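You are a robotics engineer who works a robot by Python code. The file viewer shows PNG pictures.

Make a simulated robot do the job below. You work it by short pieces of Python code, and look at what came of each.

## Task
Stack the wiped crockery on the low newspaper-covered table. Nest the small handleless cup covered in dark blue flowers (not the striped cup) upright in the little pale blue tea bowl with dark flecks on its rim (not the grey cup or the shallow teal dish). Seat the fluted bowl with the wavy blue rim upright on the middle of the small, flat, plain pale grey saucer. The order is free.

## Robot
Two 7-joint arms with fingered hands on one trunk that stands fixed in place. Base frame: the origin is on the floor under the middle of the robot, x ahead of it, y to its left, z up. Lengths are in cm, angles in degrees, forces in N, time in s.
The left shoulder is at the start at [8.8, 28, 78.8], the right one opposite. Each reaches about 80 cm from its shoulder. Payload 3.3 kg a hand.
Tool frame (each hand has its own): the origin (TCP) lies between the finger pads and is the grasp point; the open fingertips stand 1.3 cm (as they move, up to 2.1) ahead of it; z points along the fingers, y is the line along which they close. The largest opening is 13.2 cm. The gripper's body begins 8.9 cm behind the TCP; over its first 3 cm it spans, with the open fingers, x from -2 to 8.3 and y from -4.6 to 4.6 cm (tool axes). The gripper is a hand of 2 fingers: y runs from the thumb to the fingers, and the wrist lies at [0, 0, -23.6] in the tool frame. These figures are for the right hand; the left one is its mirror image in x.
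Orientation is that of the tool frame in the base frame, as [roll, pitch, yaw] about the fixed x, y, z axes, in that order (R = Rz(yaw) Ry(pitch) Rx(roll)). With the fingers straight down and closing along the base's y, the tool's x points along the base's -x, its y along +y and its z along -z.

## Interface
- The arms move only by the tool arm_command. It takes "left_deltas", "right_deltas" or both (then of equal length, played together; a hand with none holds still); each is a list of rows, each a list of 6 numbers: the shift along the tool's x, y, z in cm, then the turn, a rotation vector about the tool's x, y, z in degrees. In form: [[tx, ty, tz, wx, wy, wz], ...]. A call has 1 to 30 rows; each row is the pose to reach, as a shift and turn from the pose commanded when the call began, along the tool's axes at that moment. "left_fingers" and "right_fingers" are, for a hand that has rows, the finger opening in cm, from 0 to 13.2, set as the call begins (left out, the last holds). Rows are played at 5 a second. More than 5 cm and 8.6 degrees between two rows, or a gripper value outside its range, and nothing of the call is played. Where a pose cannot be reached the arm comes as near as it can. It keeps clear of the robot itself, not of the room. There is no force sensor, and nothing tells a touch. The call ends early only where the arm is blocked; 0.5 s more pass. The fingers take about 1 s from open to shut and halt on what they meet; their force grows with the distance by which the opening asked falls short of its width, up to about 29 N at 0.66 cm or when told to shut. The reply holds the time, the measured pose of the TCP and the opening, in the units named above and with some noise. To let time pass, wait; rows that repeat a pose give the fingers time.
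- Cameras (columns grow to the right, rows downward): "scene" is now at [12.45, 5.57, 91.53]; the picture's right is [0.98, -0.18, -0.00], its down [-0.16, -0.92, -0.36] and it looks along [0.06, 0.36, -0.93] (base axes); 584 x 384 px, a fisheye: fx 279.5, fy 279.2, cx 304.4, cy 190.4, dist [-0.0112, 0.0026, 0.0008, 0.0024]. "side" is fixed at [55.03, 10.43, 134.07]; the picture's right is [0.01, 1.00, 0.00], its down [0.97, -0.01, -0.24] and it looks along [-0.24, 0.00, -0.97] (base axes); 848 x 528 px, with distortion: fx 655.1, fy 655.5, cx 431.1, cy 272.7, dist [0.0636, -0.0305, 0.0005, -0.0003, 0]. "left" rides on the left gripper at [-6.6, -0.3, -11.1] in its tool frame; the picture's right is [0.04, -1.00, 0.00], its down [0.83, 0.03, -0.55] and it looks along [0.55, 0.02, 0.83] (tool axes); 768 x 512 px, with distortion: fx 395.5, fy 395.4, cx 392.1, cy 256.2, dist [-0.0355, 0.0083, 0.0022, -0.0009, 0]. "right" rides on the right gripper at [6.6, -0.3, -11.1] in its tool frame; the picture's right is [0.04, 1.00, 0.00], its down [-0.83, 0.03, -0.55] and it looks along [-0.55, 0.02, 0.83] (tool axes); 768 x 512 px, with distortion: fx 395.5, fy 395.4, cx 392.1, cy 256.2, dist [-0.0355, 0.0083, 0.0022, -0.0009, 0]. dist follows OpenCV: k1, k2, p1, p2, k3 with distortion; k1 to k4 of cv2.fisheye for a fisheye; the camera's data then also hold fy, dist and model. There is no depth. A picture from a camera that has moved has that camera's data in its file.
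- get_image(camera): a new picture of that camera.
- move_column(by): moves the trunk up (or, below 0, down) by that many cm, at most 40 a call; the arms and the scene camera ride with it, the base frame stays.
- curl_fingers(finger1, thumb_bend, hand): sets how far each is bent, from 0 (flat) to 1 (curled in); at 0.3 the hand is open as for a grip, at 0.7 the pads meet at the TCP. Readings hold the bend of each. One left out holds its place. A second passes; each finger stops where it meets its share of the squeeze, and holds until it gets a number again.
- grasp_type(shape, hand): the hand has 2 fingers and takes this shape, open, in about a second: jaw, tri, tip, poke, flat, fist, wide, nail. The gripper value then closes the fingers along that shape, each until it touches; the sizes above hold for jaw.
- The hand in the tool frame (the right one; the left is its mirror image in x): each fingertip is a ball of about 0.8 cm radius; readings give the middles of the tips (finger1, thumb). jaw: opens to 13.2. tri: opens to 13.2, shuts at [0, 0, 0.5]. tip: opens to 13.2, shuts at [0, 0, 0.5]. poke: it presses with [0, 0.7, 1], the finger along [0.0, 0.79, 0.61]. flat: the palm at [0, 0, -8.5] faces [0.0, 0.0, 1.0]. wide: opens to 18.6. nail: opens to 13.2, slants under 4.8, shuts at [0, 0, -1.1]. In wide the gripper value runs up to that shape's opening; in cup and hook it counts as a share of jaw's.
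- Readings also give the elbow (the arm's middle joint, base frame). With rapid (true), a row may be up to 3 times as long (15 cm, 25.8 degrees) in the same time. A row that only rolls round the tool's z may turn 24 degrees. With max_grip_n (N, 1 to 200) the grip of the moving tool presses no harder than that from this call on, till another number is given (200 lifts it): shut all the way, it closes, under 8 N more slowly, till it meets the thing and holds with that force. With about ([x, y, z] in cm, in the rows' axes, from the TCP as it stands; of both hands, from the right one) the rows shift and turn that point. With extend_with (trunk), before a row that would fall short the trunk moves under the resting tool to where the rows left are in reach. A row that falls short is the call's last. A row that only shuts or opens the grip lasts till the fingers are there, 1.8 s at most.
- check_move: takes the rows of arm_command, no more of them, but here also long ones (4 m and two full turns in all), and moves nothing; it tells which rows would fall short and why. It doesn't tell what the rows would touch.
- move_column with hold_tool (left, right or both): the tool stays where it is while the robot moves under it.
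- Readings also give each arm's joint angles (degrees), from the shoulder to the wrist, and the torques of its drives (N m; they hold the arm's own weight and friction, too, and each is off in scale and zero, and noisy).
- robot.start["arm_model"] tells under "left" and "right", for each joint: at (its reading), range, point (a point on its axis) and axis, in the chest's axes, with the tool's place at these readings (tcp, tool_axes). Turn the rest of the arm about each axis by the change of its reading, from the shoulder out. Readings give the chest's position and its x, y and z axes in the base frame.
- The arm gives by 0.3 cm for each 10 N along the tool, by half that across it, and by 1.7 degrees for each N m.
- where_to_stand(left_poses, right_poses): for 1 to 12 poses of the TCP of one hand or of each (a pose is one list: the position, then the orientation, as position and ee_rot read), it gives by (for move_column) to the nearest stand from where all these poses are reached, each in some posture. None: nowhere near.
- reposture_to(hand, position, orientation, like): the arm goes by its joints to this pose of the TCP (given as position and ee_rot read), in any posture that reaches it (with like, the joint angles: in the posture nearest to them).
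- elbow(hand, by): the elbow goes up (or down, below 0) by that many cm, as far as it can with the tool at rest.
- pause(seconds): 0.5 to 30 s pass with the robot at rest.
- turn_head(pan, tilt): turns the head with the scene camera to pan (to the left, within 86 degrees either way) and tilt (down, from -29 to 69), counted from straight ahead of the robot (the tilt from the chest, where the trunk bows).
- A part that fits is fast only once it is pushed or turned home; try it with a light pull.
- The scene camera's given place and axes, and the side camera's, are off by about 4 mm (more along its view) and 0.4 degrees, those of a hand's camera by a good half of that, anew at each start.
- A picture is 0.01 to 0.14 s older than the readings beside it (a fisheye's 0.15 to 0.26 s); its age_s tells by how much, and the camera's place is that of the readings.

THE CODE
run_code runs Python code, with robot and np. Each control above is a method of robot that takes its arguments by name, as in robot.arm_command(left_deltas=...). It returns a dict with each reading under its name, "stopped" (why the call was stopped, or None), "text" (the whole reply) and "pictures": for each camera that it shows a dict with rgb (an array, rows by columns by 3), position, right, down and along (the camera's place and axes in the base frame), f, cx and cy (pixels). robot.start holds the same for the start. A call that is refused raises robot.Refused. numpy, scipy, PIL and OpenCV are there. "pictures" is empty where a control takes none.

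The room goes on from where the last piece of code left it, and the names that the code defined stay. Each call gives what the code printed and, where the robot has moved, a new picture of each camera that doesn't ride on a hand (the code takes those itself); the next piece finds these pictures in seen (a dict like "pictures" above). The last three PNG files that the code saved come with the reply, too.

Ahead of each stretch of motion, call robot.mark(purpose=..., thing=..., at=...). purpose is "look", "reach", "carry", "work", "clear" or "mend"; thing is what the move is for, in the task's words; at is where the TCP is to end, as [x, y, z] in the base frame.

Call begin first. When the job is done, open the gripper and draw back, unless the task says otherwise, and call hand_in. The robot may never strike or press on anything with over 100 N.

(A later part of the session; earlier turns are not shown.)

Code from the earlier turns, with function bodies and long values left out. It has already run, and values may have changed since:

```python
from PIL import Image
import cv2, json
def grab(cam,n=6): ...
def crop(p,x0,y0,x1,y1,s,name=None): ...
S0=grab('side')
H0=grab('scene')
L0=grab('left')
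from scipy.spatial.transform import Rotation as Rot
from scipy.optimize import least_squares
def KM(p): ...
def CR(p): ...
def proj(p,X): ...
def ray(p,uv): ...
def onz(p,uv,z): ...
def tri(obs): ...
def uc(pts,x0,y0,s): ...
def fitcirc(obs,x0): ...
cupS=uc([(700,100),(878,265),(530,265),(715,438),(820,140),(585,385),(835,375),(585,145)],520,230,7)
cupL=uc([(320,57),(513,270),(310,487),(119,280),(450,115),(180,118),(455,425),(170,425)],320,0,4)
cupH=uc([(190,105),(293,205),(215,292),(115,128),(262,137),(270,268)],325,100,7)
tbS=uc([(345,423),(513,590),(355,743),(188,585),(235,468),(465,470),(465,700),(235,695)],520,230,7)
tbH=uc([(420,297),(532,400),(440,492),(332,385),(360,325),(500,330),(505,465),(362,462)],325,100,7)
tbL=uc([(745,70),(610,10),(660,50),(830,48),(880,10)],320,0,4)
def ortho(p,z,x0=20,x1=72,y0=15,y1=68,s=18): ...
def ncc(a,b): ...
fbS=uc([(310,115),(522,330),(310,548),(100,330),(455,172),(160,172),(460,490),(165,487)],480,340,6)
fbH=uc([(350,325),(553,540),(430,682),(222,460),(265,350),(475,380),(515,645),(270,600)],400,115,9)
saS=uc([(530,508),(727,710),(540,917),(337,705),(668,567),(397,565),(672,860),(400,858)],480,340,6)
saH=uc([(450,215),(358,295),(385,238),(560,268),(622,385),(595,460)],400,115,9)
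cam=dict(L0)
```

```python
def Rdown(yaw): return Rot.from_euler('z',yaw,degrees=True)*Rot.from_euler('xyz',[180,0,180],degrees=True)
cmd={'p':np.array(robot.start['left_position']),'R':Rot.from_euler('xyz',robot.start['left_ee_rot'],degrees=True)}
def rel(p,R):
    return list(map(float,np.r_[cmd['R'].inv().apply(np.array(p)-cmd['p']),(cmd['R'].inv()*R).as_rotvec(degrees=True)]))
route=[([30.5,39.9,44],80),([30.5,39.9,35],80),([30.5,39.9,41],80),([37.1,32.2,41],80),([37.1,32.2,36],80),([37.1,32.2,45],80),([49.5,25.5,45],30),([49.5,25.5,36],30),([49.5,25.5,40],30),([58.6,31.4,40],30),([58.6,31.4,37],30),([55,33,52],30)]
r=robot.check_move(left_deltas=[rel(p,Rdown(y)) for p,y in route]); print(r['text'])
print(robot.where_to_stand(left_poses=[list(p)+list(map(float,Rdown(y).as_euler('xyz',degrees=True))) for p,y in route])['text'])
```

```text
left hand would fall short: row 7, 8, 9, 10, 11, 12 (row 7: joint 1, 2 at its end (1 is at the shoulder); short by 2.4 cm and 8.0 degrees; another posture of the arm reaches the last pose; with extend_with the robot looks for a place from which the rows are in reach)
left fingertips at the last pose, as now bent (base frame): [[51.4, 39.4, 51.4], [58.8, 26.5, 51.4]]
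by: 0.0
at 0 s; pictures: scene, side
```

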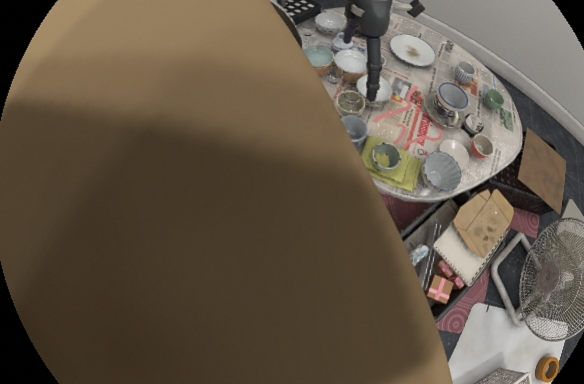

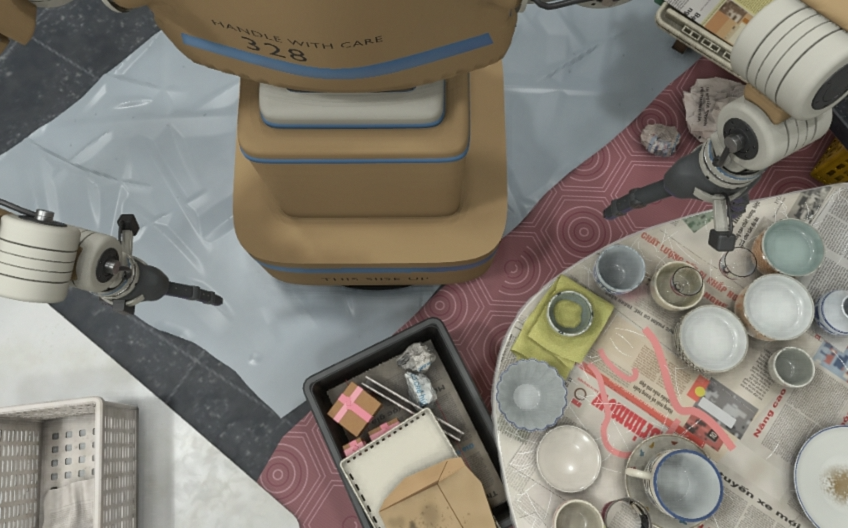

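```python
AM=robot.start['arm_model']['left']
q0=np.array(AM['at']);rng=np.array(AM['range']);PT=np.array(AM['point']);AX=np.array(AM['axis']);AX/=np.linalg.norm(AX,axis=1)[:,None]
chp=np.array(robot.start['chest position']);chR=np.array(robot.start['chest axes']).T
def fk(q,dz=0):
    R=np.eye(3);t=np.zeros(3);pts=[]
    for i in range(7):
        pts.append(R@PT[i]+t)
        Ri=Rot.from_rotvec(AX[i]*np.radians(q[i]-q0[i])).as_matrix()
        t=R@(PT[i]-Ri@PT[i])+t;R=R@Ri
    p=R@np.array(AM['tcp'])+t;Rt=R@np.array(AM['tool_axes']).T
    o=chp+[0,0,dz]
    return o+chR@p,chR@Rt,np.array([o+chR@x for x in pts])
print(fk(q0))
def ik(p,R,qs,dz=0):
    Rm=R.as_matrix()
    def f(q):
        a,b,_=fk(q,dz); return np.r_[a-p,Rot.from_matrix(b@Rm.T).as_rotvec()*30]
    r=least_squares(f,np.clip(qs,rng[:,0]+.01,rng[:,1]-.01),bounds=(rng[:,0],rng[:,1]),max_nfev=60)
    return r.x,np.linalg.norm(r.fun)
rs=np.random.RandomState(0)
for p,y in [route[1],route[4],route[7],route[10]]:
    sols=[]
    for k in range(40):
        q,e=ik(np.array(p),Rdown(y),rs.uniform(rng[:,0],rng[:,1]))
        if e<0.05: sols.append(q)
    sols.sort(key=lambda q:q[0])
    print(p,y)
    for q in sols[::max(1,len(sols)//12)]: print('   ',q.round(0),fk(q)[2][3].round(0))
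```

```text
(array([28.490086, 40.734337, 56.718676]), array([[-1.00001193e+00,  3.29700000e-05,  1.17039000e-03],
       [ 2.82100000e-05,  1.00000002e+00, -1.21820000e-04],
       [-1.17039000e-03, -2.05590000e-04, -1.00001196e+00]]), array([[ 8.748859, 21.499778, 78.723247],
       [ 8.748859, 28.099778, 78.721267],
       [ 9.152644, 35.230884, 83.757793],
       [12.911986, 51.733373, 95.458039],
       [26.407171, 39.601119, 87.030943],
       [28.459534, 40.729579, 80.350363],
       [28.466653, 40.728359, 74.85043 ]]))
[30.5, 39.9, 35] 80
    [-57. 121.  28. 122. -42. -17. -49.] [25. 53. 80.]
    [-52. 126.  18. 122. -34. -16. -47.] [27. 51. 82.]
    [-49. 144.  -2. 123. -11. -14. -41.] [32. 45. 85.]
    [ 48.  67. -49. 119. -84. -26. -58.] [17. 54. 68.]
    [ 50.  68. -52. 119. -83. -25. -58.] [17. 54. 68.]
    [ 51.  68. -53. 119. -82. -25. -58.] [17. 54. 69.]
    [ 51.  68. -54. 119. -82. -25. -58.] [17. 54. 69.]
    [ 76.  71. -86. 120. -71. -22. -56.] [19. 55. 72.]
    [ 85.  71. -97. 120. -67. -21. -55.] [20. 55. 73.]
    [ 88. -20. 101. 119.  84. -26. -19.] [35. 21. 68.]
    [ 91. -20. 104. 119.  81. -25. -19.] [35. 21. 69.]
    [ 91. -19. 105. 119.  80. -25. -20.] [36. 21. 69.]
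    [ 104.   69. -122.  121.  -58.  -20.  -53.] [21. 54. 76.]
    [117.  -3. 140. 122.  42. -17. -28.] [38. 28. 80.]
    [117.  -2. 141. 122.  41. -17. -28.] [38. 29. 81.]
    [118.  -1. 143. 122.  39. -16. -29.] [38. 29. 81.]
[37.1, 32.2, 36] 80
    [-58. 143.  33. 115. -41.  -9. -32.] [33. 44. 82.]
    [-56. 145.  30. 115. -38.  -8. -30.] [33. 44. 83.]
    [ 80.  51. -80. 111. -84. -21. -43.] [27. 49. 69.]
    [ 80.  51. -80. 111. -84. -21. -43.] [27. 49. 69.]
    [ 80.  51. -80. 111. -84. -21. -43.] [27. 49. 69.]
    [ 81.  51. -81. 111. -83. -21. -43.] [27. 49. 69.]
    [ 81.  51. -82. 111. -83. -21. -43.] [27. 49. 70.]
    [ 82.  51. -83. 111. -82. -21. -43.] [27. 49. 70.]
    [ 84.  51. -85. 111. -81. -20. -43.] [27. 49. 70.]
    [ 84.  51. -86. 111. -80. -20. -43.] [27. 49. 70.]
    [ 118.   41. -138.  114.  -48.  -10.  -34.] [32. 46. 80.]
    [119. -23. 140. 115.  44.  -9.  -4.] [36. 18. 81.]
    [119. -23. 140. 115.  44.  -9.  -4.] [36. 18. 81.]
    [119. -22. 141. 115.  43.  -9.  -4.] [36. 19. 81.]
    [119. -22. 141. 115.  43.  -9.  -4.] [36. 19. 81.]
[49.5, 25.5, 36] 30
    [  43.   -2.   -2.   85.   -3. -109.  125.] [23. 27. 53.]
    [  43.   -1.   -3.   85.    0. -109.  124.] [23. 27. 53.]
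    [  44.    2.  -13.   84.   21. -110.  111.] [24. 28. 54.]
    [  47.   -9.   18.   80.  -49. -112.  154.] [25. 24. 55.]
    [  50.  -11.   25.   77.  -62. -115.  163.] [26. 24. 55.]
    [  50.  -11.   25.   77.  -62. -115.  163.] [26. 24. 55.]
    [  51.  -11.   26.   76.  -64. -115.  164.] [26. 24. 56.]
    [  51.  -11.   26.   76.  -64. -115.  164.] [26. 24. 56.]
    [  51.    7.  -31.   77.   62. -115.   85.] [26. 30. 55.]
    [  51.    7.  -31.   77.   62. -115.   85.] [26. 30. 55.]
    [  52.    8.  -32.   76.   64. -115.   83.] [26. 30. 56.]
    [  89.   26.  -82.   69.  -83.  -17. -109.] [35. 38. 70.]
    [  89.   26.  -82.   69.  -82.  -16. -109.] [35. 38. 70.]
    [  90.   26.  -83.   69.  -82.  -16. -109.] [35. 38. 70.]
    [ 114.   19. -134.   80.  -48.   11.  -87.] [37. 36. 79.]
    [118. -23. 145.  82.  40.  14. -32.] [36. 18. 81.]
    [118. -22. 146.  82.  38.  15. -33.] [36. 19. 81.]
    [118. -22. 146.  82.  38.  15. -33.] [36. 19. 81.]
[58.6, 31.4, 37] 30
    [ 65.   2.   2.  50.   5. -96. 112.] [32. 29. 61.]
    [ 68.   5.   7.  45. -31. -94. 142.] [32. 31. 62.]
    [ 72.   8.   6.  37. -45. -90. 156.] [33. 32. 63.]
    [ 72.  -2.  -1.  37.  45. -90.  77.] [34. 27. 63.]
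    [ 78.  -4.   6.  26.  56. -81.  65.] [35. 26. 66.]
    [ 82.  11.  -9.  20. -59. -75. 172.] [35. 33. 68.]
    [ 82.  12. -10.  19. -59. -74. 172.] [36. 33. 68.]
    [ 91.  -3.  26.   4.  58. -60.  59.] [37. 28. 72.]
    [ 91.  10. -24.   2. -58. -59. 172.] [37. 32. 72.]
    [ 95.   7. 147.   7.  59.  50.  -6.] [36. 33. 70.]
    [100.   3. 139.  18.  59.  41.  -8.] [37. 32. 72.]
    [ 100.    5. -138.   20.  -59.   40. -119.] [37. 29. 72.]
    [103.   0. 140.  27.  55.  38. -13.] [37. 30. 73.]
at 0 s; pictures: none, as the robot has not moved
```

```python
def Rt(yaw,tilt=0): return Rdown(yaw)*Rot.from_euler('y',-tilt,degrees=True)
print(Rt(30,15).apply([0,0,1]))
def ikn(p,R,qs,dz=0,w=0.02):
    Rm=R.as_matrix()
    def f(q):
        a,b,_=fk(q,dz); return np.r_[a-p,Rot.from_matrix(b@Rm.T).as_rotvec()*30,w*0.1*(q-qs)]
    r=least_squares(f,np.clip(qs,rng[:,0]+3.01,rng[:,1]-3.01),bounds=(rng[:,0]+3,rng[:,1]-3),max_nfev=100)
    return r.x,np.linalg.norm(r.fun[:6])
for z in (44,46):
  for seed in ([30,85,-30,130,-70,-10,-55],[60,80,-60,130,-70,-10,-55],[85,71,-97,120,-67,-21,-55]):
    q,e=ikn(np.array([30.5,39.9,z]),Rt(80),np.array(seed,float)); print(z,q.round(0),round(e,3),fk(q)[2][3].round(0))
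    print('    ',[tuple(fk(q0+(q-q0)*t)[0].round(0).tolist()) for t in np.linspace(0,1,7)])
q=np.array([85,71,-97,120,-67,-21,-55.])
for p,y,t in [([30.5,39.9,44],80,0),([30.5,39.9,35],80,0),([30.5,39.9,41],80,0),([37.1,32.2,41],80,0),([37.1,32.2,36],80,0),([37.1,32.2,44],80,0),([49.5,25.5,44],30,15),([49.5,25.5,36],30,15),([49.5,25.5,40],30,15),([58.6,31.4,40],30,15),([58.6,31.4,37],30,15),([55,30,50],30,15)]:
    q,e=ikn(np.array(p),Rt(y,t),q); print(p,q.round(0),round(e,3))
for t in (10,15,20,25):
    rt2=[(p,Rt(y,0 if i<6 else t)) for i,(p,y) in enumerate(route)]
    print(t,robot.check_move(left_deltas=[rel(p,R) for p,R in rt2])['text'])
```

```text
[ 0.22414387  0.12940952 -0.96592583]
44 [ 109.   75. -102.  133.  -81.   -8.  -43.] 0.006 [19. 56. 78.]
     [(28.0, 41.0, 57.0), (28.0, 43.0, 55.0), (27.0, 43.0, 52.0), (27.0, 42.0, 49.0), (28.0, 40.0, 46.0), (29.0, 39.0, 45.0), (31.0, 40.0, 44.0)]
44 [ 109.   75. -102.  133.  -81.   -8.  -43.] 0.003 [19. 56. 78.]
     [(28.0, 41.0, 57.0), (28.0, 43.0, 55.0), (27.0, 43.0, 52.0), (27.0, 42.0, 49.0), (28.0, 40.0, 46.0), (29.0, 39.0, 45.0), (31.0, 40.0, 44.0)]
44 [ 109.   75. -102.  133.  -81.   -8.  -43.] 0.001 [19. 56. 78.]
     [(28.0, 41.0, 57.0), (28.0, 43.0, 55.0), (27.0, 43.0, 52.0), (27.0, 42.0, 49.0), (28.0, 40.0, 46.0), (29.0, 39.0, 45.0), (31.0, 40.0, 44.0)]
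46 [ 123.   75. -112.  135.  -81.   -4.  -41.] 0.005 [19. 56. 80.]
     [(28.0, 41.0, 57.0), (28.0, 43.0, 55.0), (27.0, 43.0, 52.0), (27.0, 40.0, 49.0), (28.0, 38.0, 47.0), (29.0, 38.0, 46.0), (31.0, 40.0, 46.0)]
46 [ 123.   75. -112.  135.  -81.   -4.  -41.] 0.003 [19. 56. 80.]
     [(28.0, 41.0, 57.0), (28.0, 43.0, 55.0), (27.0, 43.0, 52.0), (27.0, 40.0, 49.0), (28.0, 38.0, 47.0), (29.0, 38.0, 46.0), (31.0, 40.0, 46.0)]
46 [ 123.   75. -112.  135.  -81.   -4.  -41.] 0.002 [19. 56. 80.]
     [(28.0, 41.0, 57.0), (28.0, 43.0, 55.0), (27.0, 43.0, 52.0), (27.0, 40.0, 49.0), (28.0, 38.0, 47.0), (29.0, 38.0, 46.0), (31.0, 40.0, 46.0)]
[30.5, 39.9, 44] [ 109.   75. -102.  133.  -81.   -8.  -43.] 0.001
[30.5, 39.9, 35] [  94.   70. -109.  120.  -63.  -21.  -54.] 0.001
[30.5, 39.9, 41] [ 104.   74. -105.  129.  -75.  -14.  -46.] 0.0
[37.1, 32.2, 41] [ 104.   53. -102.  119.  -77.  -10.  -34.] 0.0
[37.1, 32.2, 36] [  97.   51. -105.  112.  -70.  -16.  -40.] 0.0
[37.1, 32.2, 44] [ 109.   53. -101.  122.  -81.   -6.  -31.] 0.0
[49.5, 25.5, 44] [ 113.   28. -108.  100.  -76.  -14.  -77.] 0.001
[49.5, 25.5, 36] [ 103.   25. -113.   91.  -66.  -21.  -84.] 0.0
[49.5, 25.5, 40] [ 108.   26. -111.   96.  -71.  -18.  -80.] 0.0
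[58.6, 31.4, 40] [ 109.   24. -117.   67.  -61.   -4. -105.] 0.001
[58.6, 31.4, 37] [ 105.   22. -118.   63.  -58.   -5. -106.] 0.0
[55, 30, 50] [ 123.   30. -112.   88.  -75.   -3.  -93.] 0.001
10 left hand would fall short: row 7, 8, 9, 10, 11, 12 (row 7: joint 1, 2 at its end (1 is at the shoulder); short by 2.5 cm and 8.0 degrees; another posture of the arm reaches the last pose; with extend_with the robot looks for a place from which the rows are in reach)
left fingertips at the last pose, as now bent (base frame): [[51.5, 39.5, 51.4], [58.9, 26.6, 51.4]]
15 left hand would fall short: row 7, 8, 9, 10, 11, 12 (row 7: joint 1, 2 at its end (1 is at the shoulder); short by 3.2 cm and 11.0 degrees; another posture of the arm reaches the last pose; with extend_with the robot looks for a place from which the rows are in reach)
left fingertips at the last pose, as now bent (base frame): [[51.5, 39.5, 51.4], [58.9, 26.6, 51.4]]
20 left hand would fall short: row 7, 8, 9, 10, 11, 12 (row 7: joint 1, 2 at its end (1 is at the shoulder); short by 4.1 cm and 16.0 degrees; another posture of the arm reaches the last pose; with extend_with the robot looks for a place from which the rows are in reach)
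left fingertips at the last pose, as now bent (base frame): [[51.5, 39.5, 51.4], [59.0, 26.6, 51.4]]
25 left hand would fall short: row 7, 8, 9, 10, 11, 12 (row 7: joint 1, 2, 5 at its end (1 is at the shoulder); short by 5.2 cm and 20.0 degrees; another posture of the arm reaches the last pose; with extend_with the robot looks for a place from which the rows are in reach)
left fingertips at the last pose, as now bent (base frame): [[51.6, 39.5, 51.4], [59.0, 26.6, 51.4]]
at 0 s; pictures: scene, side
```

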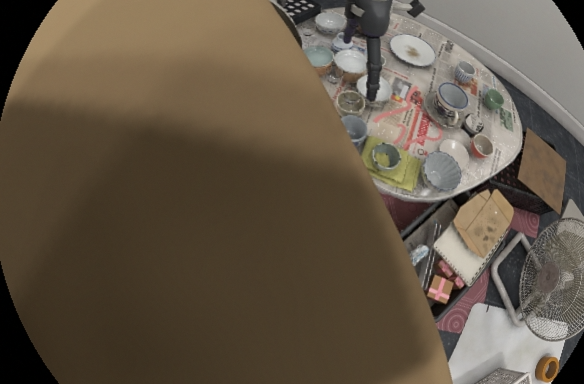

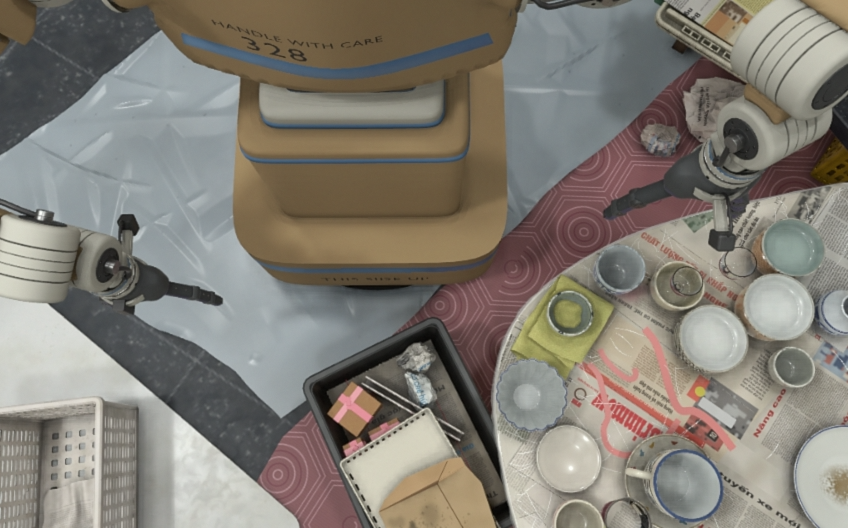

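```python
def show(r):
    for k in ('stopped','time','left_position','left_ee_rot','left_gripper_width','left_fingertips','left_joint angles','left_joint torques','chest position'): print(k,r.get(k))
P=[30.5,39.9,44.0];Rg=Rt(80)
robot.mark(purpose='reach',thing='small handleless cup covered in dark blue flowers',at=P)
r=robot.reposture_to(hand='left',position=P,orientation=list(map(float,Rg.as_euler('xyz',degrees=True))),like=[112,75,-106,133,-79,-8,-43])
show(r); cmd={'p':np.array(P),'R':Rg}
L1=grab('left');S1=grab('side',3)
crop(L1,0,0,768,512,2,'a.png')
print({k:v for k,v in L1.items() if k!='rgb'})
```

```text
stopped None
time 3.2
left_position [30.56, 39.83, 44.01]
left_ee_rot [179.9, -0.1, -100.1]
left_gripper_width 13.19
left_fingertips [[-0.03, 7.39, 0.47], [0.02, -7.5, 0.42]]
left_joint angles [109.5, 75.8, -102.1, 133.6, -81.3, -8.1, -42.9]
left_joint torques [7.86, -0.87, 4.41, 1.45, 0.03, -0.14, 0.0]
chest position [7.15, -0.05, 79.4]
{'position': array([32.2 , 46.29, 55.02]), 'right': array([ 0.9767, -0.2145, -0.0023]), 'down': array([-0.1774, -0.8139,  0.5533]), 'along': array([-0.1205, -0.5401, -0.833 ]), 'f': 395.5, 'cx': 392.1, 'cy': 256.2, 'fy': 395.4, 'dist': array([-0.0355,  0.0083,  0.0022, -0.0009,  0.    ]), 'model': 'radial', 'age_s': 0.029}
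at 3 s; pictures: scene, side, a.png
```

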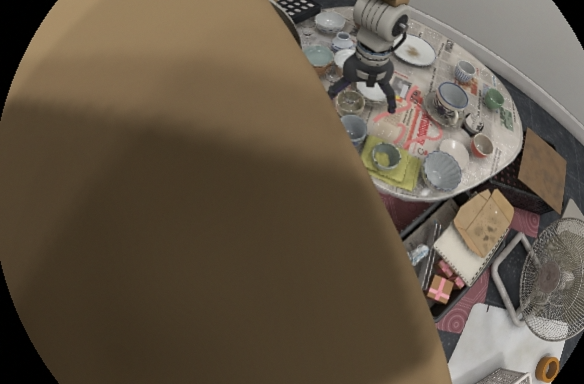

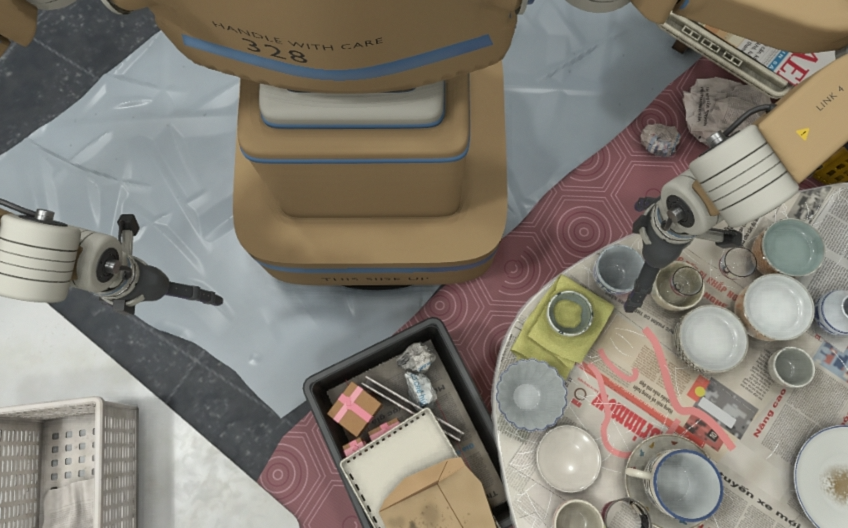

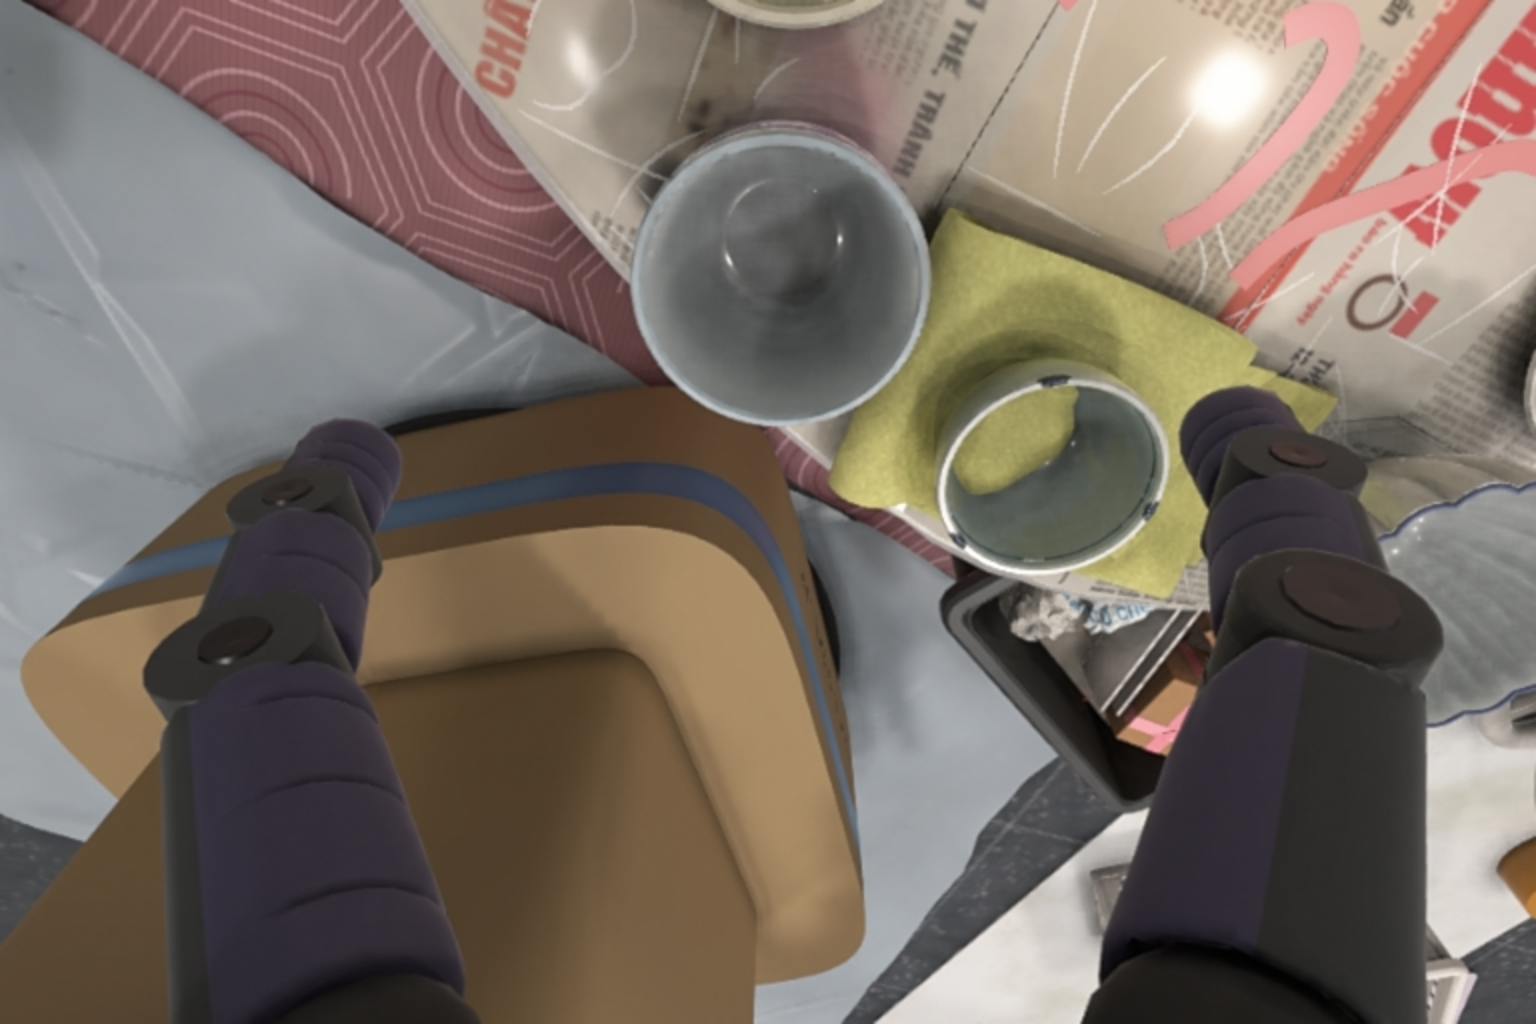

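```python
crop(L1,300,45,480,225,6,'a.png')
crop(L1,455,160,605,300,7,'b.png')
H1=grab('scene',6)
im=Image.new('RGB',(1400,700))
im.paste(crop(H1,330,105,380,155,14),(0,0));im.paste(crop(S0,588,240,652,304,11),(700,0));im.save('c.png')
```

```text
at 3 s; pictures: a.png, b.png, c.png
```

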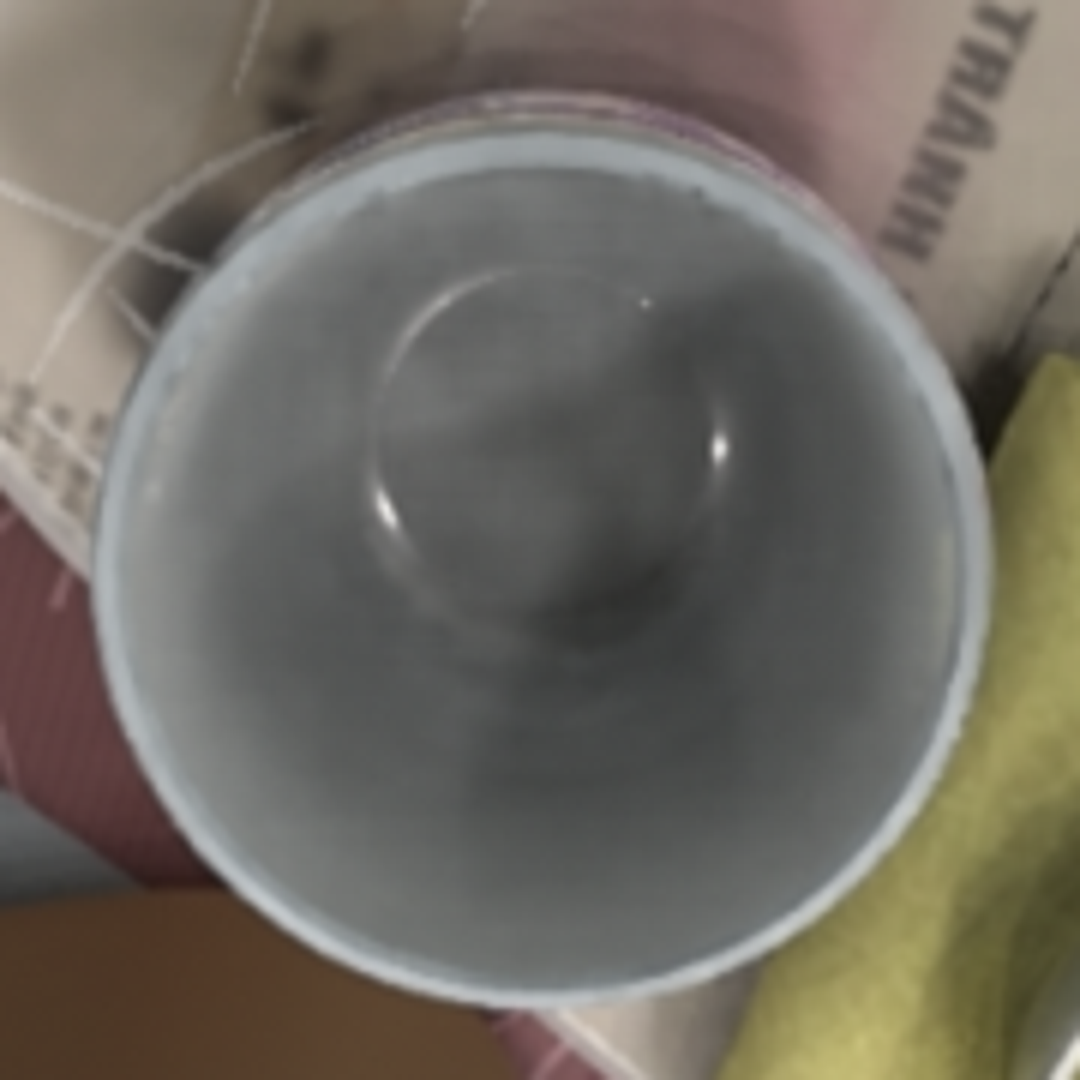

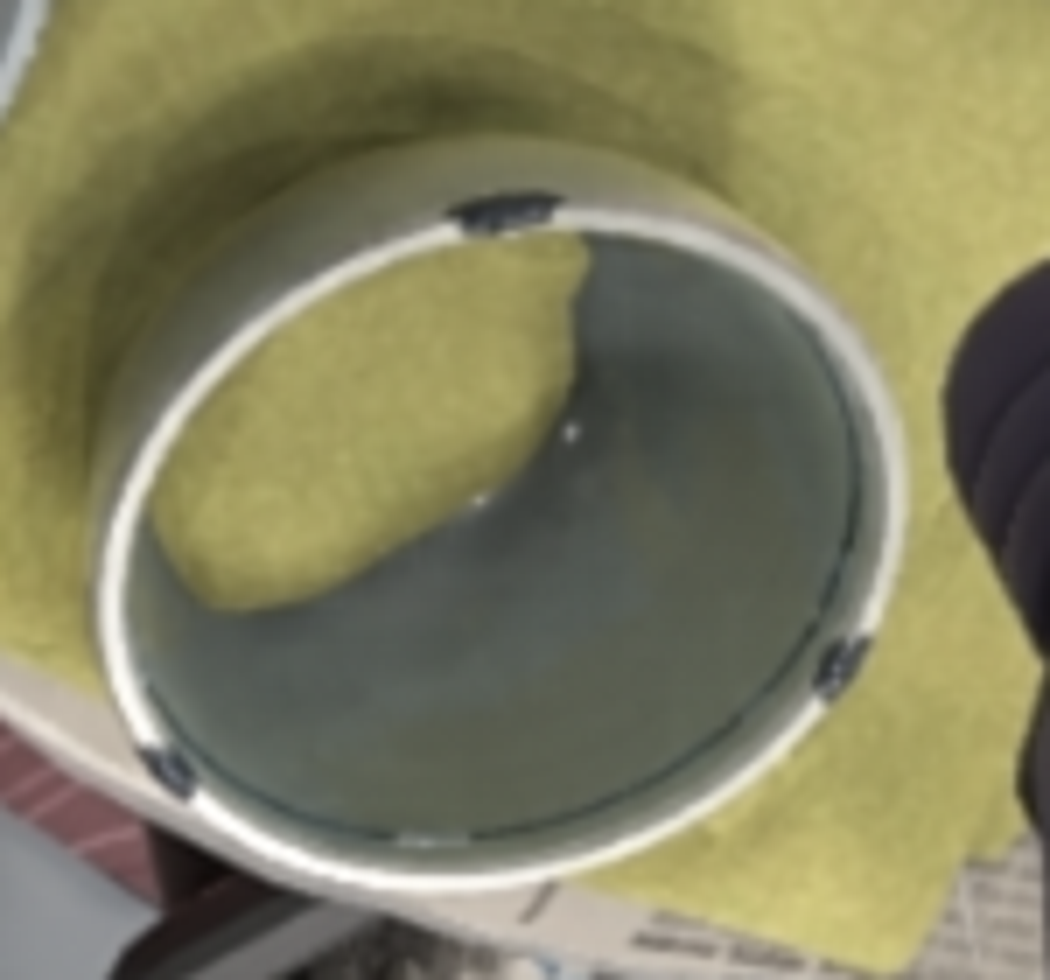

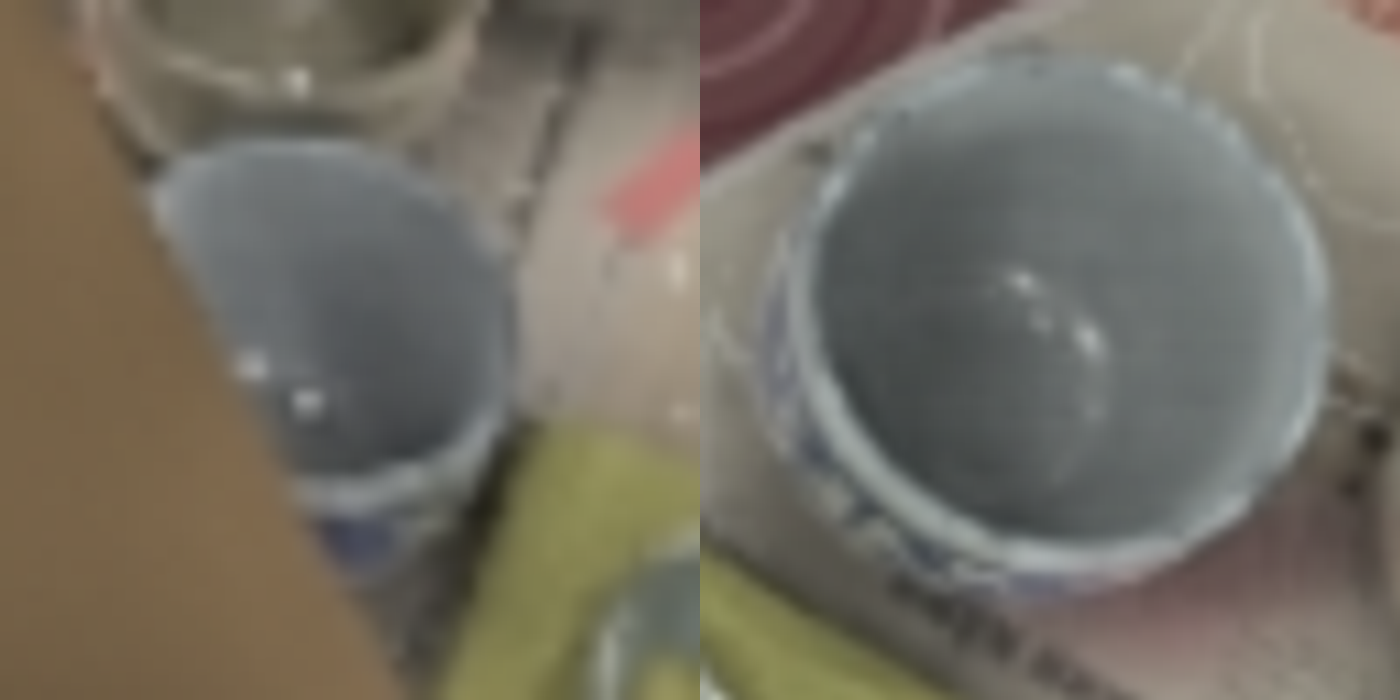

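```python
cupL1=uc([(545,125),(995,560),(545,1010),(92,560),(860,252),(232,255),(868,873),(222,880)],300,45,6)
tbL1=uc([(590,207),(908,490),(430,892),(97,600),(300,282),(800,275),(760,770),(200,805),(160,420),(600,862)],455,160,7)
print('cup',fitcirc([(S0,cupS),(L0,cupL),(L1,cupL1)],[35,40,35,3.5]),fitcirc([(L0,cupL),(L1,cupL1)],[35,40,35,3.5]),fitcirc([(S0,cupS),(L1,cupL1)],[35,40,35,3.5]))
print('tb',fitcirc([(S0,tbS),(L0,tbL),(L1,tbL1)],[35,40,35,3.5]),fitcirc([(S0,tbS),(L1,tbL1)],[35,40,35,3.5]))
def orthof(p,z,cx,cy,h,s=14):
    g=(np.arange(-h*s,h*s+1))/s
    Y,X=np.meshgrid(cy+g,cx+g)
    uv=proj(p,np.c_[X.ravel(),Y.ravel(),np.full(X.size,z)]).reshape(X.shape+(2,)).astype(np.float32)
    Hh,W=p['rgb'].shape[:2]
    ok=uv[...,0].min()>1 and uv[...,1].min()>1 and uv[...,0].max()<W-2 and uv[...,1].max()<Hh-2
    g=cv2.cvtColor(cv2.remap(p['rgb'],uv[...,0],uv[...,1],cv2.INTER_CUBIC),cv2.COLOR_RGB2GRAY).astype(np.float32)
    g=cv2.GaussianBlur(g,(0,0),1.3)-cv2.GaussianBlur(g,(0,0),7)
    return g,ok
def match(pa,pb,x,y,z=30.6,h=1.5,m=1.5,s=14):
    a,oka=orthof(pa,z,x,y,h+m,s);b,okb=orthof(pb,z,x,y,h,s)
    if not(oka and okb): return None
    r=cv2.matchTemplate(a,b,cv2.TM_CCOEFF_NORMED);_,v,_,l=cv2.minMaxLoc(r)
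    if min(l)==0 or max(l)==r.shape[0]-1: return None
    sub=lambda a,b,c:0.5*(a-c)/(a-2*b+c)
    dy=(l[0]+sub(*r[l[1],l[0]-1:l[0]+2]))/s-m;dx=(l[1]+sub(*r[l[1]-1:l[1]+2,l[0]]))/s-m
    return v,proj(pa,[x+dx,y+dy,z])[0],proj(pb,[x,y,z])[0],(round(dx,2),round(dy,2))
tablepts=[(24.5,47),(25,48.5),(26,50),(23.5,52),(22,54),(27.5,52),(25,56),(27,54),(25,45.5),(36,41.5),(37,43),(38,44.5),(40,45),(43,38),(45,39),(47,41),(46,43),(43,44),(41,41),(46,35),(48,37),(49,33.5),(51,36),(52,39),(50,42),(53,44),(55,38),(57,38),(51,48),(48,47),(49,52),(52,55),(56,54),(55,50),(56,23),(59,24),(62,25),(52,32)]
views={'S0':S0,'L0':L0,'L1':L1,'H0':H0}
M=[]
def addm(a,b,thr=0.72):
    for x,y in tablepts:
        m=match(views[a],views[b],x,y)
        if m and m[0]>thr: M.append((a,b,m[1],m[2]));print(a,b,x,y,round(m[0],2),m[3])
for a,b in [('S0','L0'),('S0','L1'),('L0','L1'),('S0','H0')]: addm(a,b)
```

```text
cup (array([30.54, 39.96, 35.23,  3.81]), np.float64(0.29)) (array([30.6 , 39.94, 35.01,  3.83]), np.float64(0.1)) (array([30.52, 39.98, 35.23,  3.81]), np.float64(0.31))
tb (array([37.38, 32.01, 34.19,  3.55]), np.float64(0.26)) (array([37.37, 32.03, 34.2 ,  3.55]), np.float64(0.26))
S0 L0 24.5 47 0.91 (np.float32(-0.13), np.float32(-0.2))
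S0 L0 25 48.5 0.95 (np.float32(-0.13), np.float32(-0.18))
S0 L0 26 50 0.92 (np.float32(-0.13), np.float32(-0.17))
S0 L0 23.5 52 0.96 (np.float32(-0.17), np.float32(-0.14))
S0 L0 22 54 0.91 (np.float32(-0.19), np.float32(-0.15))
S0 L0 27 54 0.78 (np.float32(-0.37), np.float32(-0.41))
S0 L0 25 45.5 0.77 (np.float32(-0.16), np.float32(-0.2))
S0 L1 37 43 0.92 (np.float32(0.02), np.float32(-0.7))
S0 L1 43 38 0.77 (np.float32(0.22), np.float32(-0.73))
S0 L1 47 41 0.73 (np.float32(0.34), np.float32(-0.67))
S0 L1 46 35 0.86 (np.float32(0.34), np.float32(-0.7))
S0 L1 48 37 0.9 (np.float32(0.3), np.float32(-0.76))
S0 L1 49 33.5 0.9 (np.float32(0.33), np.float32(-0.87))
S0 L1 51 36 0.89 (np.float32(0.36), np.float32(-0.8))
S0 H0 38 44.5 0.76 (np.float32(0.59), np.float32(-0.94))
S0 H0 40 45 0.83 (np.float32(0.51), np.float32(-0.99))
S0 H0 45 39 0.74 (np.float32(0.51), np.float32(-0.95))
S0 H0 47 41 0.85 (np.float32(0.5), np.float32(-1.01))
S0 H0 46 43 0.88 (np.float32(0.46), np.float32(-1.06))
S0 H0 46 35 0.86 (np.float32(0.47), np.float32(-0.9))
S0 H0 48 37 0.81 (np.float32(0.48), np.float32(-0.9))
S0 H0 49 33.5 0.75 (np.float32(0.45), np.float32(-0.86))
S0 H0 51 36 0.72 (np.float32(0.44), np.float32(-0.97))
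S0 H0 52 39 0.75 (np.float32(0.45), np.float32(-0.96))
S0 H0 50 42 0.93 (np.float32(1.42), np.float32(0.45))
S0 H0 53 44 0.84 (np.float32(0.4), np.float32(-0.98))
S0 H0 55 38 0.81 (np.float32(0.28), np.float32(-0.91))
S0 H0 51 48 0.87 (np.float32(0.35), np.float32(-1.12))
S0 H0 48 47 0.92 (np.float32(0.51), np.float32(-1.02))
S0 H0 49 52 0.88 (np.float32(0.41), np.float32(-1.13))
S0 H0 52 55 0.9 (np.float32(0.43), np.float32(-1.15))
S0 H0 56 54 0.76 (np.float32(0.37), np.float32(-1.1))
at 3 s; pictures: none, as the robot has not moved
```

```python
M=[m for m in M if np.linalg.norm(onz(views[m[0]],m[2],30.6)-onz(views[m[1]],m[3],30.6))<1.35]
def corr(p,c):
    q=dict(p);C=CR(p);q['position']=p['position']+c[:3]@C
    C2=Rot.from_rotvec(np.radians(c[3:6])).as_matrix()@C
    q['right'],q['down'],q['along']=C2;return q
circs={'cup':[('S0',cupS),('L0',cupL),('L1',cupL1)],'tb':[('S0',tbS),('L0',tbL),('L1',tbL1),('H0',tbH)],'fb':[('S0',fbS),('H0',fbH)],'sa':[('S0',saS),('H0',saH)]}
init={'cup':[30.5,39.9,35.3,3.8],'tb':[37.4,32,34.2,3.55],'fb':[49.5,25.5,36.7,5.2],'sa':[58.6,31.4,31.5,4.9]}
def bundle(verbose=True):
    names=list(circs);Ls=[k for k in views if k[0]=='L']
    def cams(x):
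        out={}
        for k,p in views.items():
            c=x[{'S':0,'H':6,'L':12}[k[0]]:][:6]
            if k[0]=='L': c=c+x[19+4*len(names)+6*Ls.index(k):][:6]
            out[k]=corr(p,c)
        return out
    def f(x):
        V=cams(x);zt=x[18];res=[x[0:6]/[.3,.3,.6,.3,.3,.3],x[6:12]/[.3,.3,.6,.4,.4,.4],x[12:18]/[.15,.15,.3,.2,.2,.2],(x[19+4*len(names):].reshape(-1,6)/[.05,.05,.05,.08,.08,.08]).ravel()]
        for a,b in set((m[0],m[1]) for m in M):
            ua=np.array([m[2] for m in M if m[:2]==(a,b)]);ub=np.array([m[3] for m in M if m[:2]==(a,b)])
            res.append(((onz(V[a],ua,zt)-onz(V[b],ub,zt))[:,:2]/(0.12 if 'H' in a+b else 0.06)).ravel())
        for i,n in enumerate(names):
            c=x[19+4*i:][:4]
            for k,uv in circs[n]:
                res.append((np.linalg.norm(onz(V[k],uv,c[2])[:,:2]-c[:2],axis=1)-c[3])/{'S':.1,'H':.2,'L':.05}[k[0]])
        return np.concatenate(res)
    x0=np.r_[np.zeros(18),30.6,np.concatenate([init[n] for n in names]),np.zeros(6*len(Ls))]
    r=least_squares(f,x0,loss='soft_l1');x=r.x;sd=np.sqrt(np.diag(np.linalg.inv(r.jac.T@r.jac)))
    print('rms',np.sqrt(np.mean(r.fun**2)).round(2),'side',x[:6].round(2),'scene',x[6:12].round(2),'hand',x[12:18].round(2),'table',x[18].round(2),sd[18].round(2))
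    out={}
    for i,n in enumerate(names): out[n]=x[19+4*i:][:4];print(n,out[n].round(2),sd[19+4*i:][:4].round(2))
    return x,out,cams(x)
X,OB,V=bundle()
# inner floor of the cup
fl1=uc([(545,268),(722,450),(550,640),(374,450)],300,45,6)
fl0=uc([(310,162),(234,250),(305,338),(392,250)],320,0,4)
print('cup floor',fitcirc([(V['L0'],fl0),(V['L1'],fl1)],[30.5,40,31,2]))
```

```text
rms 0.76 side [-0.06  0.03 -0.26  0.03 -0.1  -0.02] scene [ 0.17  0.07  0.42  0.46 -0.25 -0.2 ] hand [-0.14  0.03  0.02  0.06 -0.    0.03] table 29.75 0.32
cup [30.54 40.06 35.46  3.76] [0.08 0.08 0.3  0.03]
tb [37.35 32.05 34.24  3.55] [0.1  0.1  0.29 0.03]
fb [49.76 25.29 36.21  5.19] [0.17 0.14 0.33 0.05]
sa [58.91 31.2  30.95  4.88] [0.22 0.15 0.39 0.05]
cup floor (array([30.55, 40.06, 30.81,  1.76]), np.float64(0.11))
at 3 s; pictures: none, as the robot has not moved
```

```python
from scipy.spatial.transform import Slerp
from scipy.interpolate import CubicSpline, PchipInterpolator
def plan(wps,n):
    # wps: list of (p,R); smooth path from the commanded pose, eased at both ends
    Ps=np.array([cmd['p']]+[np.array(w[0],float) for w in wps]);Rs=[cmd['R']]+[w[1] for w in wps]
    rv=np.array([(cmd['R'].inv()*R).as_rotvec() for R in Rs])
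    d=np.r_[0,np.cumsum(np.linalg.norm(np.diff(Ps,axis=0),axis=1)+1e-6)];d/=d[-1]
    t=np.arange(1,n+1)/n;s=0.5-0.5*np.cos(np.pi*t)
    pp=PchipInterpolator(d,Ps)(s);rr=PchipInterpolator(d,rv)(s)
    return [(pp[i],cmd['R']*Rot.from_rotvec(rr[i])) for i in range(n)]
def play(poses,**kw):
    global cmd
    r=robot.arm_command(left_deltas=[rel(p,R) for p,R in poses],**kw)
    if r['stopped'] is None: cmd={'p':np.array(poses[-1][0]),'R':poses[-1][1]}
    else: print('STOPPED',r['text'])
    return r
def hand(n=4): return corr(grab('left',n),X[12:18])
G=[30.53,40.06,35.4]
robot.mark(purpose='reach',thing='small handleless cup covered in dark blue flowers',at=G)
r=play(plan([(G,Rg)],7),left_fingers=10.2);show(r)
L2=grab('left');crop(L2,0,0,768,512,2,'a.png')
```

```text
stopped None
time 4.8
left_position [30.65, 39.95, 35.41]
left_ee_rot [179.7, -0.1, -100.2]
left_gripper_width 10.0
left_fingertips [[0.01, 5.88, 0.54], [-0.02, -5.87, 0.43]]
left_joint angles [93.7, 70.7, -108.1, 120.3, -63.5, -20.1, -54.5]
left_joint torques [8.86, 2.75, 4.0, 2.7, 0.1, -0.22, 0.0]
chest position [6.99, 0.03, 79.86]
at 5 s; pictures: scene, side, a.png
```

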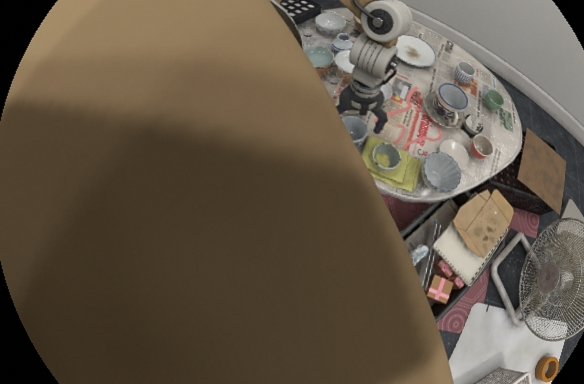

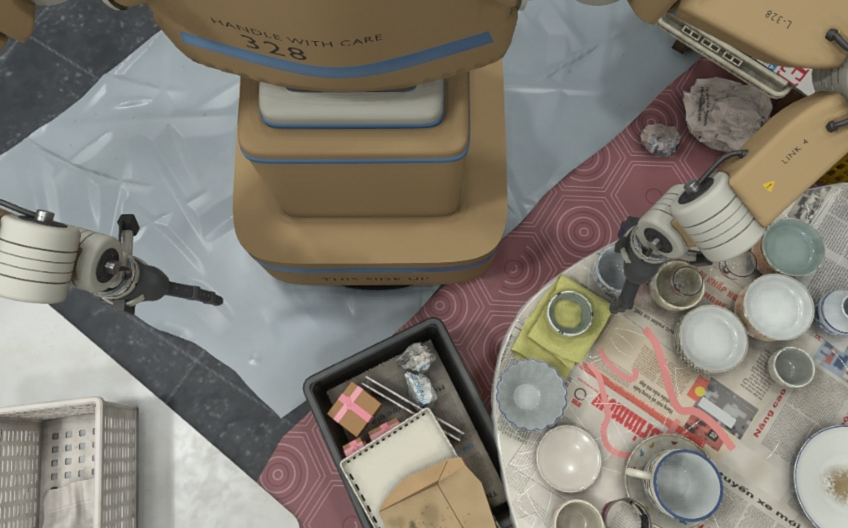

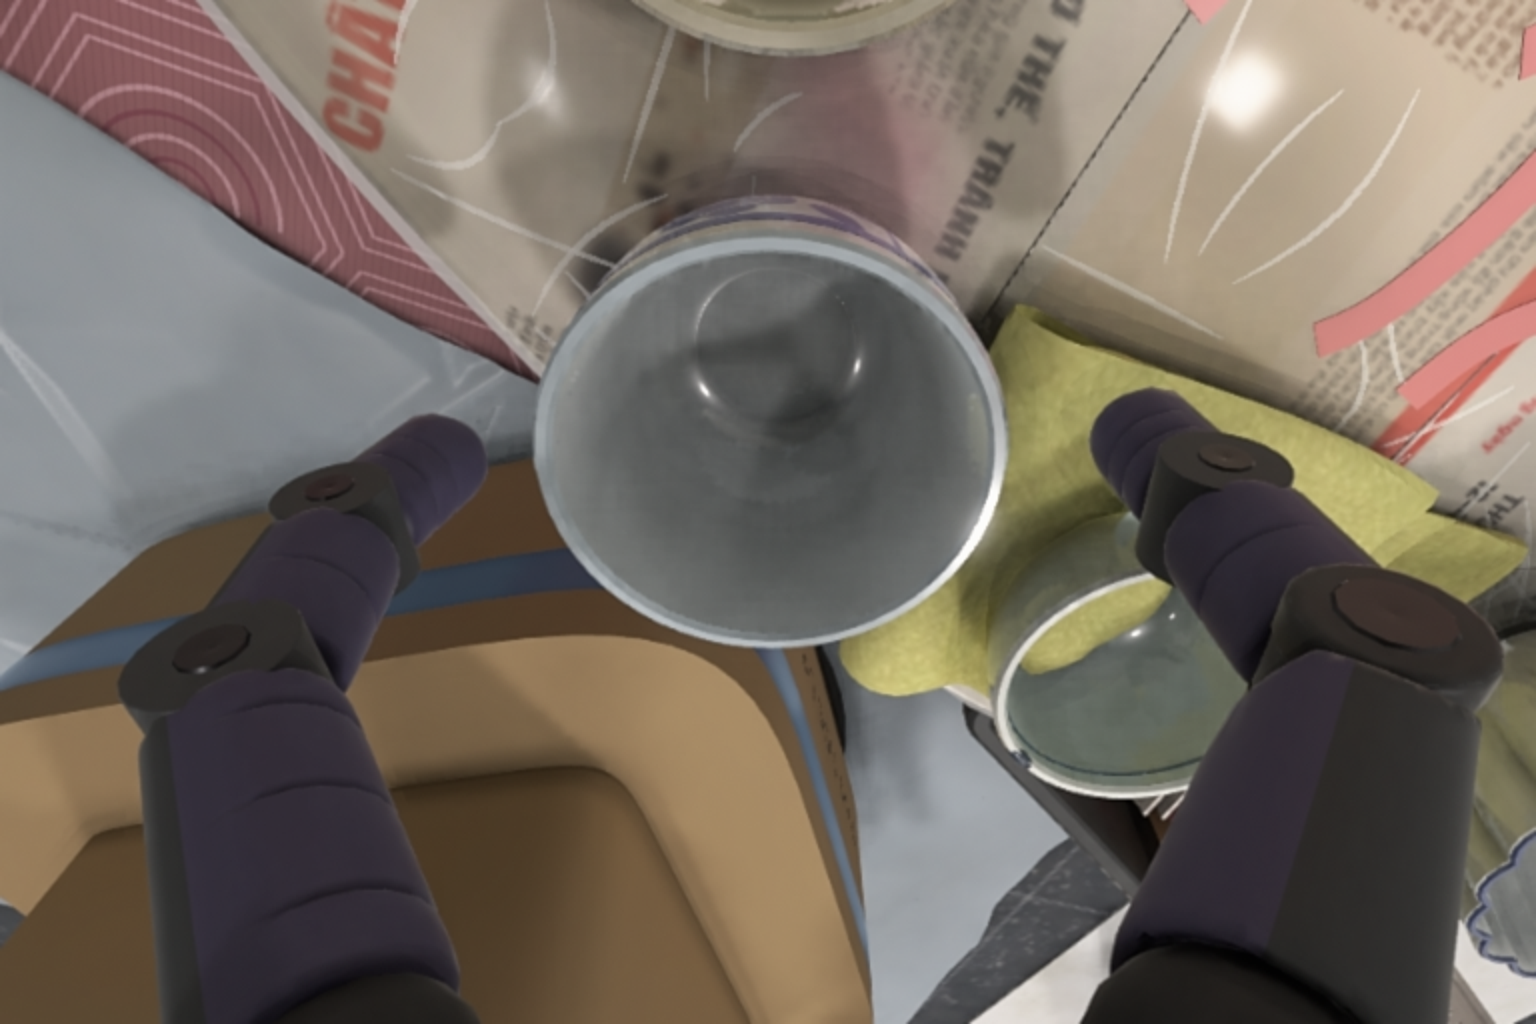

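```python
from scipy.ndimage import map_coordinates
cupL2=uc([(770,235),(1007,432),(775,648),(535,442),(940,297),(600,298),(940,583),(605,588)],0,0,2)
tbL2=uc([(1150,574),(1060,605),(995,705),(1035,772),(1120,799),(1180,793),(1012,657)],0,0,2)
views['L2']=L2
circs['cup'].append(('L2',cupL2));circs['tb'].append(('L2',tbL2))
tablepts+= [(35,43),(36,45),(39,42),(41,43),(42,39),(27,45),(29,45),(31,45),(33,44.5),(40,40),(44,42)]
n0=len(M)
addm('S0','L2');addm('L1','L2');addm('L0','L2');addm('L0','L1')
M=[m for m in M if np.linalg.norm(onz(V.get(m[0],views[m[0]]),m[2],29.8)-onz(V.get(m[1],views[m[1]]),m[3],29.8))<0.5]
X,OB,V=bundle()
def intool(r,Xw):
    return Rot.from_euler('xyz',r['left_ee_rot'],degrees=True).inv().apply(np.array(Xw)-r['left_position'])
print(intool(r,OB['cup'][:3]))
d=crop(L2,0,0,768,512,2);d=np.array(d)
def circ(c,n=90):
    a=np.linspace(0,2*np.pi,n,endpoint=False);return np.c_[c[0]+c[3]*np.cos(a),c[1]+c[3]*np.sin(a),np.full(n,c[2])]
def draw(d,p,P,s=2,x0=0,y0=0,col=(255,0,0)):
    for u in (proj(p,P)-[x0,y0]+.5)*s-.5:
        if np.abs(u).max()<5000: cv2.circle(d,(int(round(u[0])),int(round(u[1]))),1,col,-1)
for n in ('cup','tb','fb'): draw(d,V['L2'],circ(OB[n]))
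Rm=Rot.from_euler('xyz',r['left_ee_rot'],degrees=True)
draw(d,V['L2'],Rm.apply(r['left_fingertips'])+r['left_position'],col=(0,255,0))
Image.fromarray(d).save('a.png')
```

```text
S0 L2 37 43 0.78 (np.float32(0.17), np.float32(-0.65))
S0 L2 43 38 0.73 (np.float32(0.49), np.float32(-0.79))
S0 L2 35 43 0.82 (np.float32(0.15), np.float32(-0.64))
S0 L2 42 39 0.76 (np.float32(0.44), np.float32(-0.77))
S0 L2 40 40 0.86 (np.float32(0.36), np.float32(-0.69))
L1 L2 36 41.5 0.88 (np.float32(0.13), np.float32(0.02))
L1 L2 43 38 0.75 (np.float32(0.25), np.float32(-0.02))
L1 L2 40 40 0.85 (np.float32(0.17), np.float32(-0.05))
L0 L2 25 45.5 0.74 (np.float32(-0.18), np.float32(-0.35))
rms 0.81 side [-0.03  0.03 -0.17  0.01 -0.09 -0.06] scene [ 0.19  0.05  0.47  0.46 -0.24 -0.24] hand [-0.04  0.05  0.03  0.02  0.1   0.15] table 29.76 0.27
cup [30.56 40.03 35.58  3.74] [0.07 0.08 0.25 0.02]
tb [37.35 32.06 34.34  3.54] [0.09 0.09 0.25 0.02]
fb [49.73 25.29 36.22  5.19] [0.14 0.13 0.3  0.04]
sa [58.87 31.18 30.96  4.87] [0.17 0.15 0.35 0.05]
[-0.06112533  0.10046519 -0.17392891]
at 5 s; pictures: a.png
```

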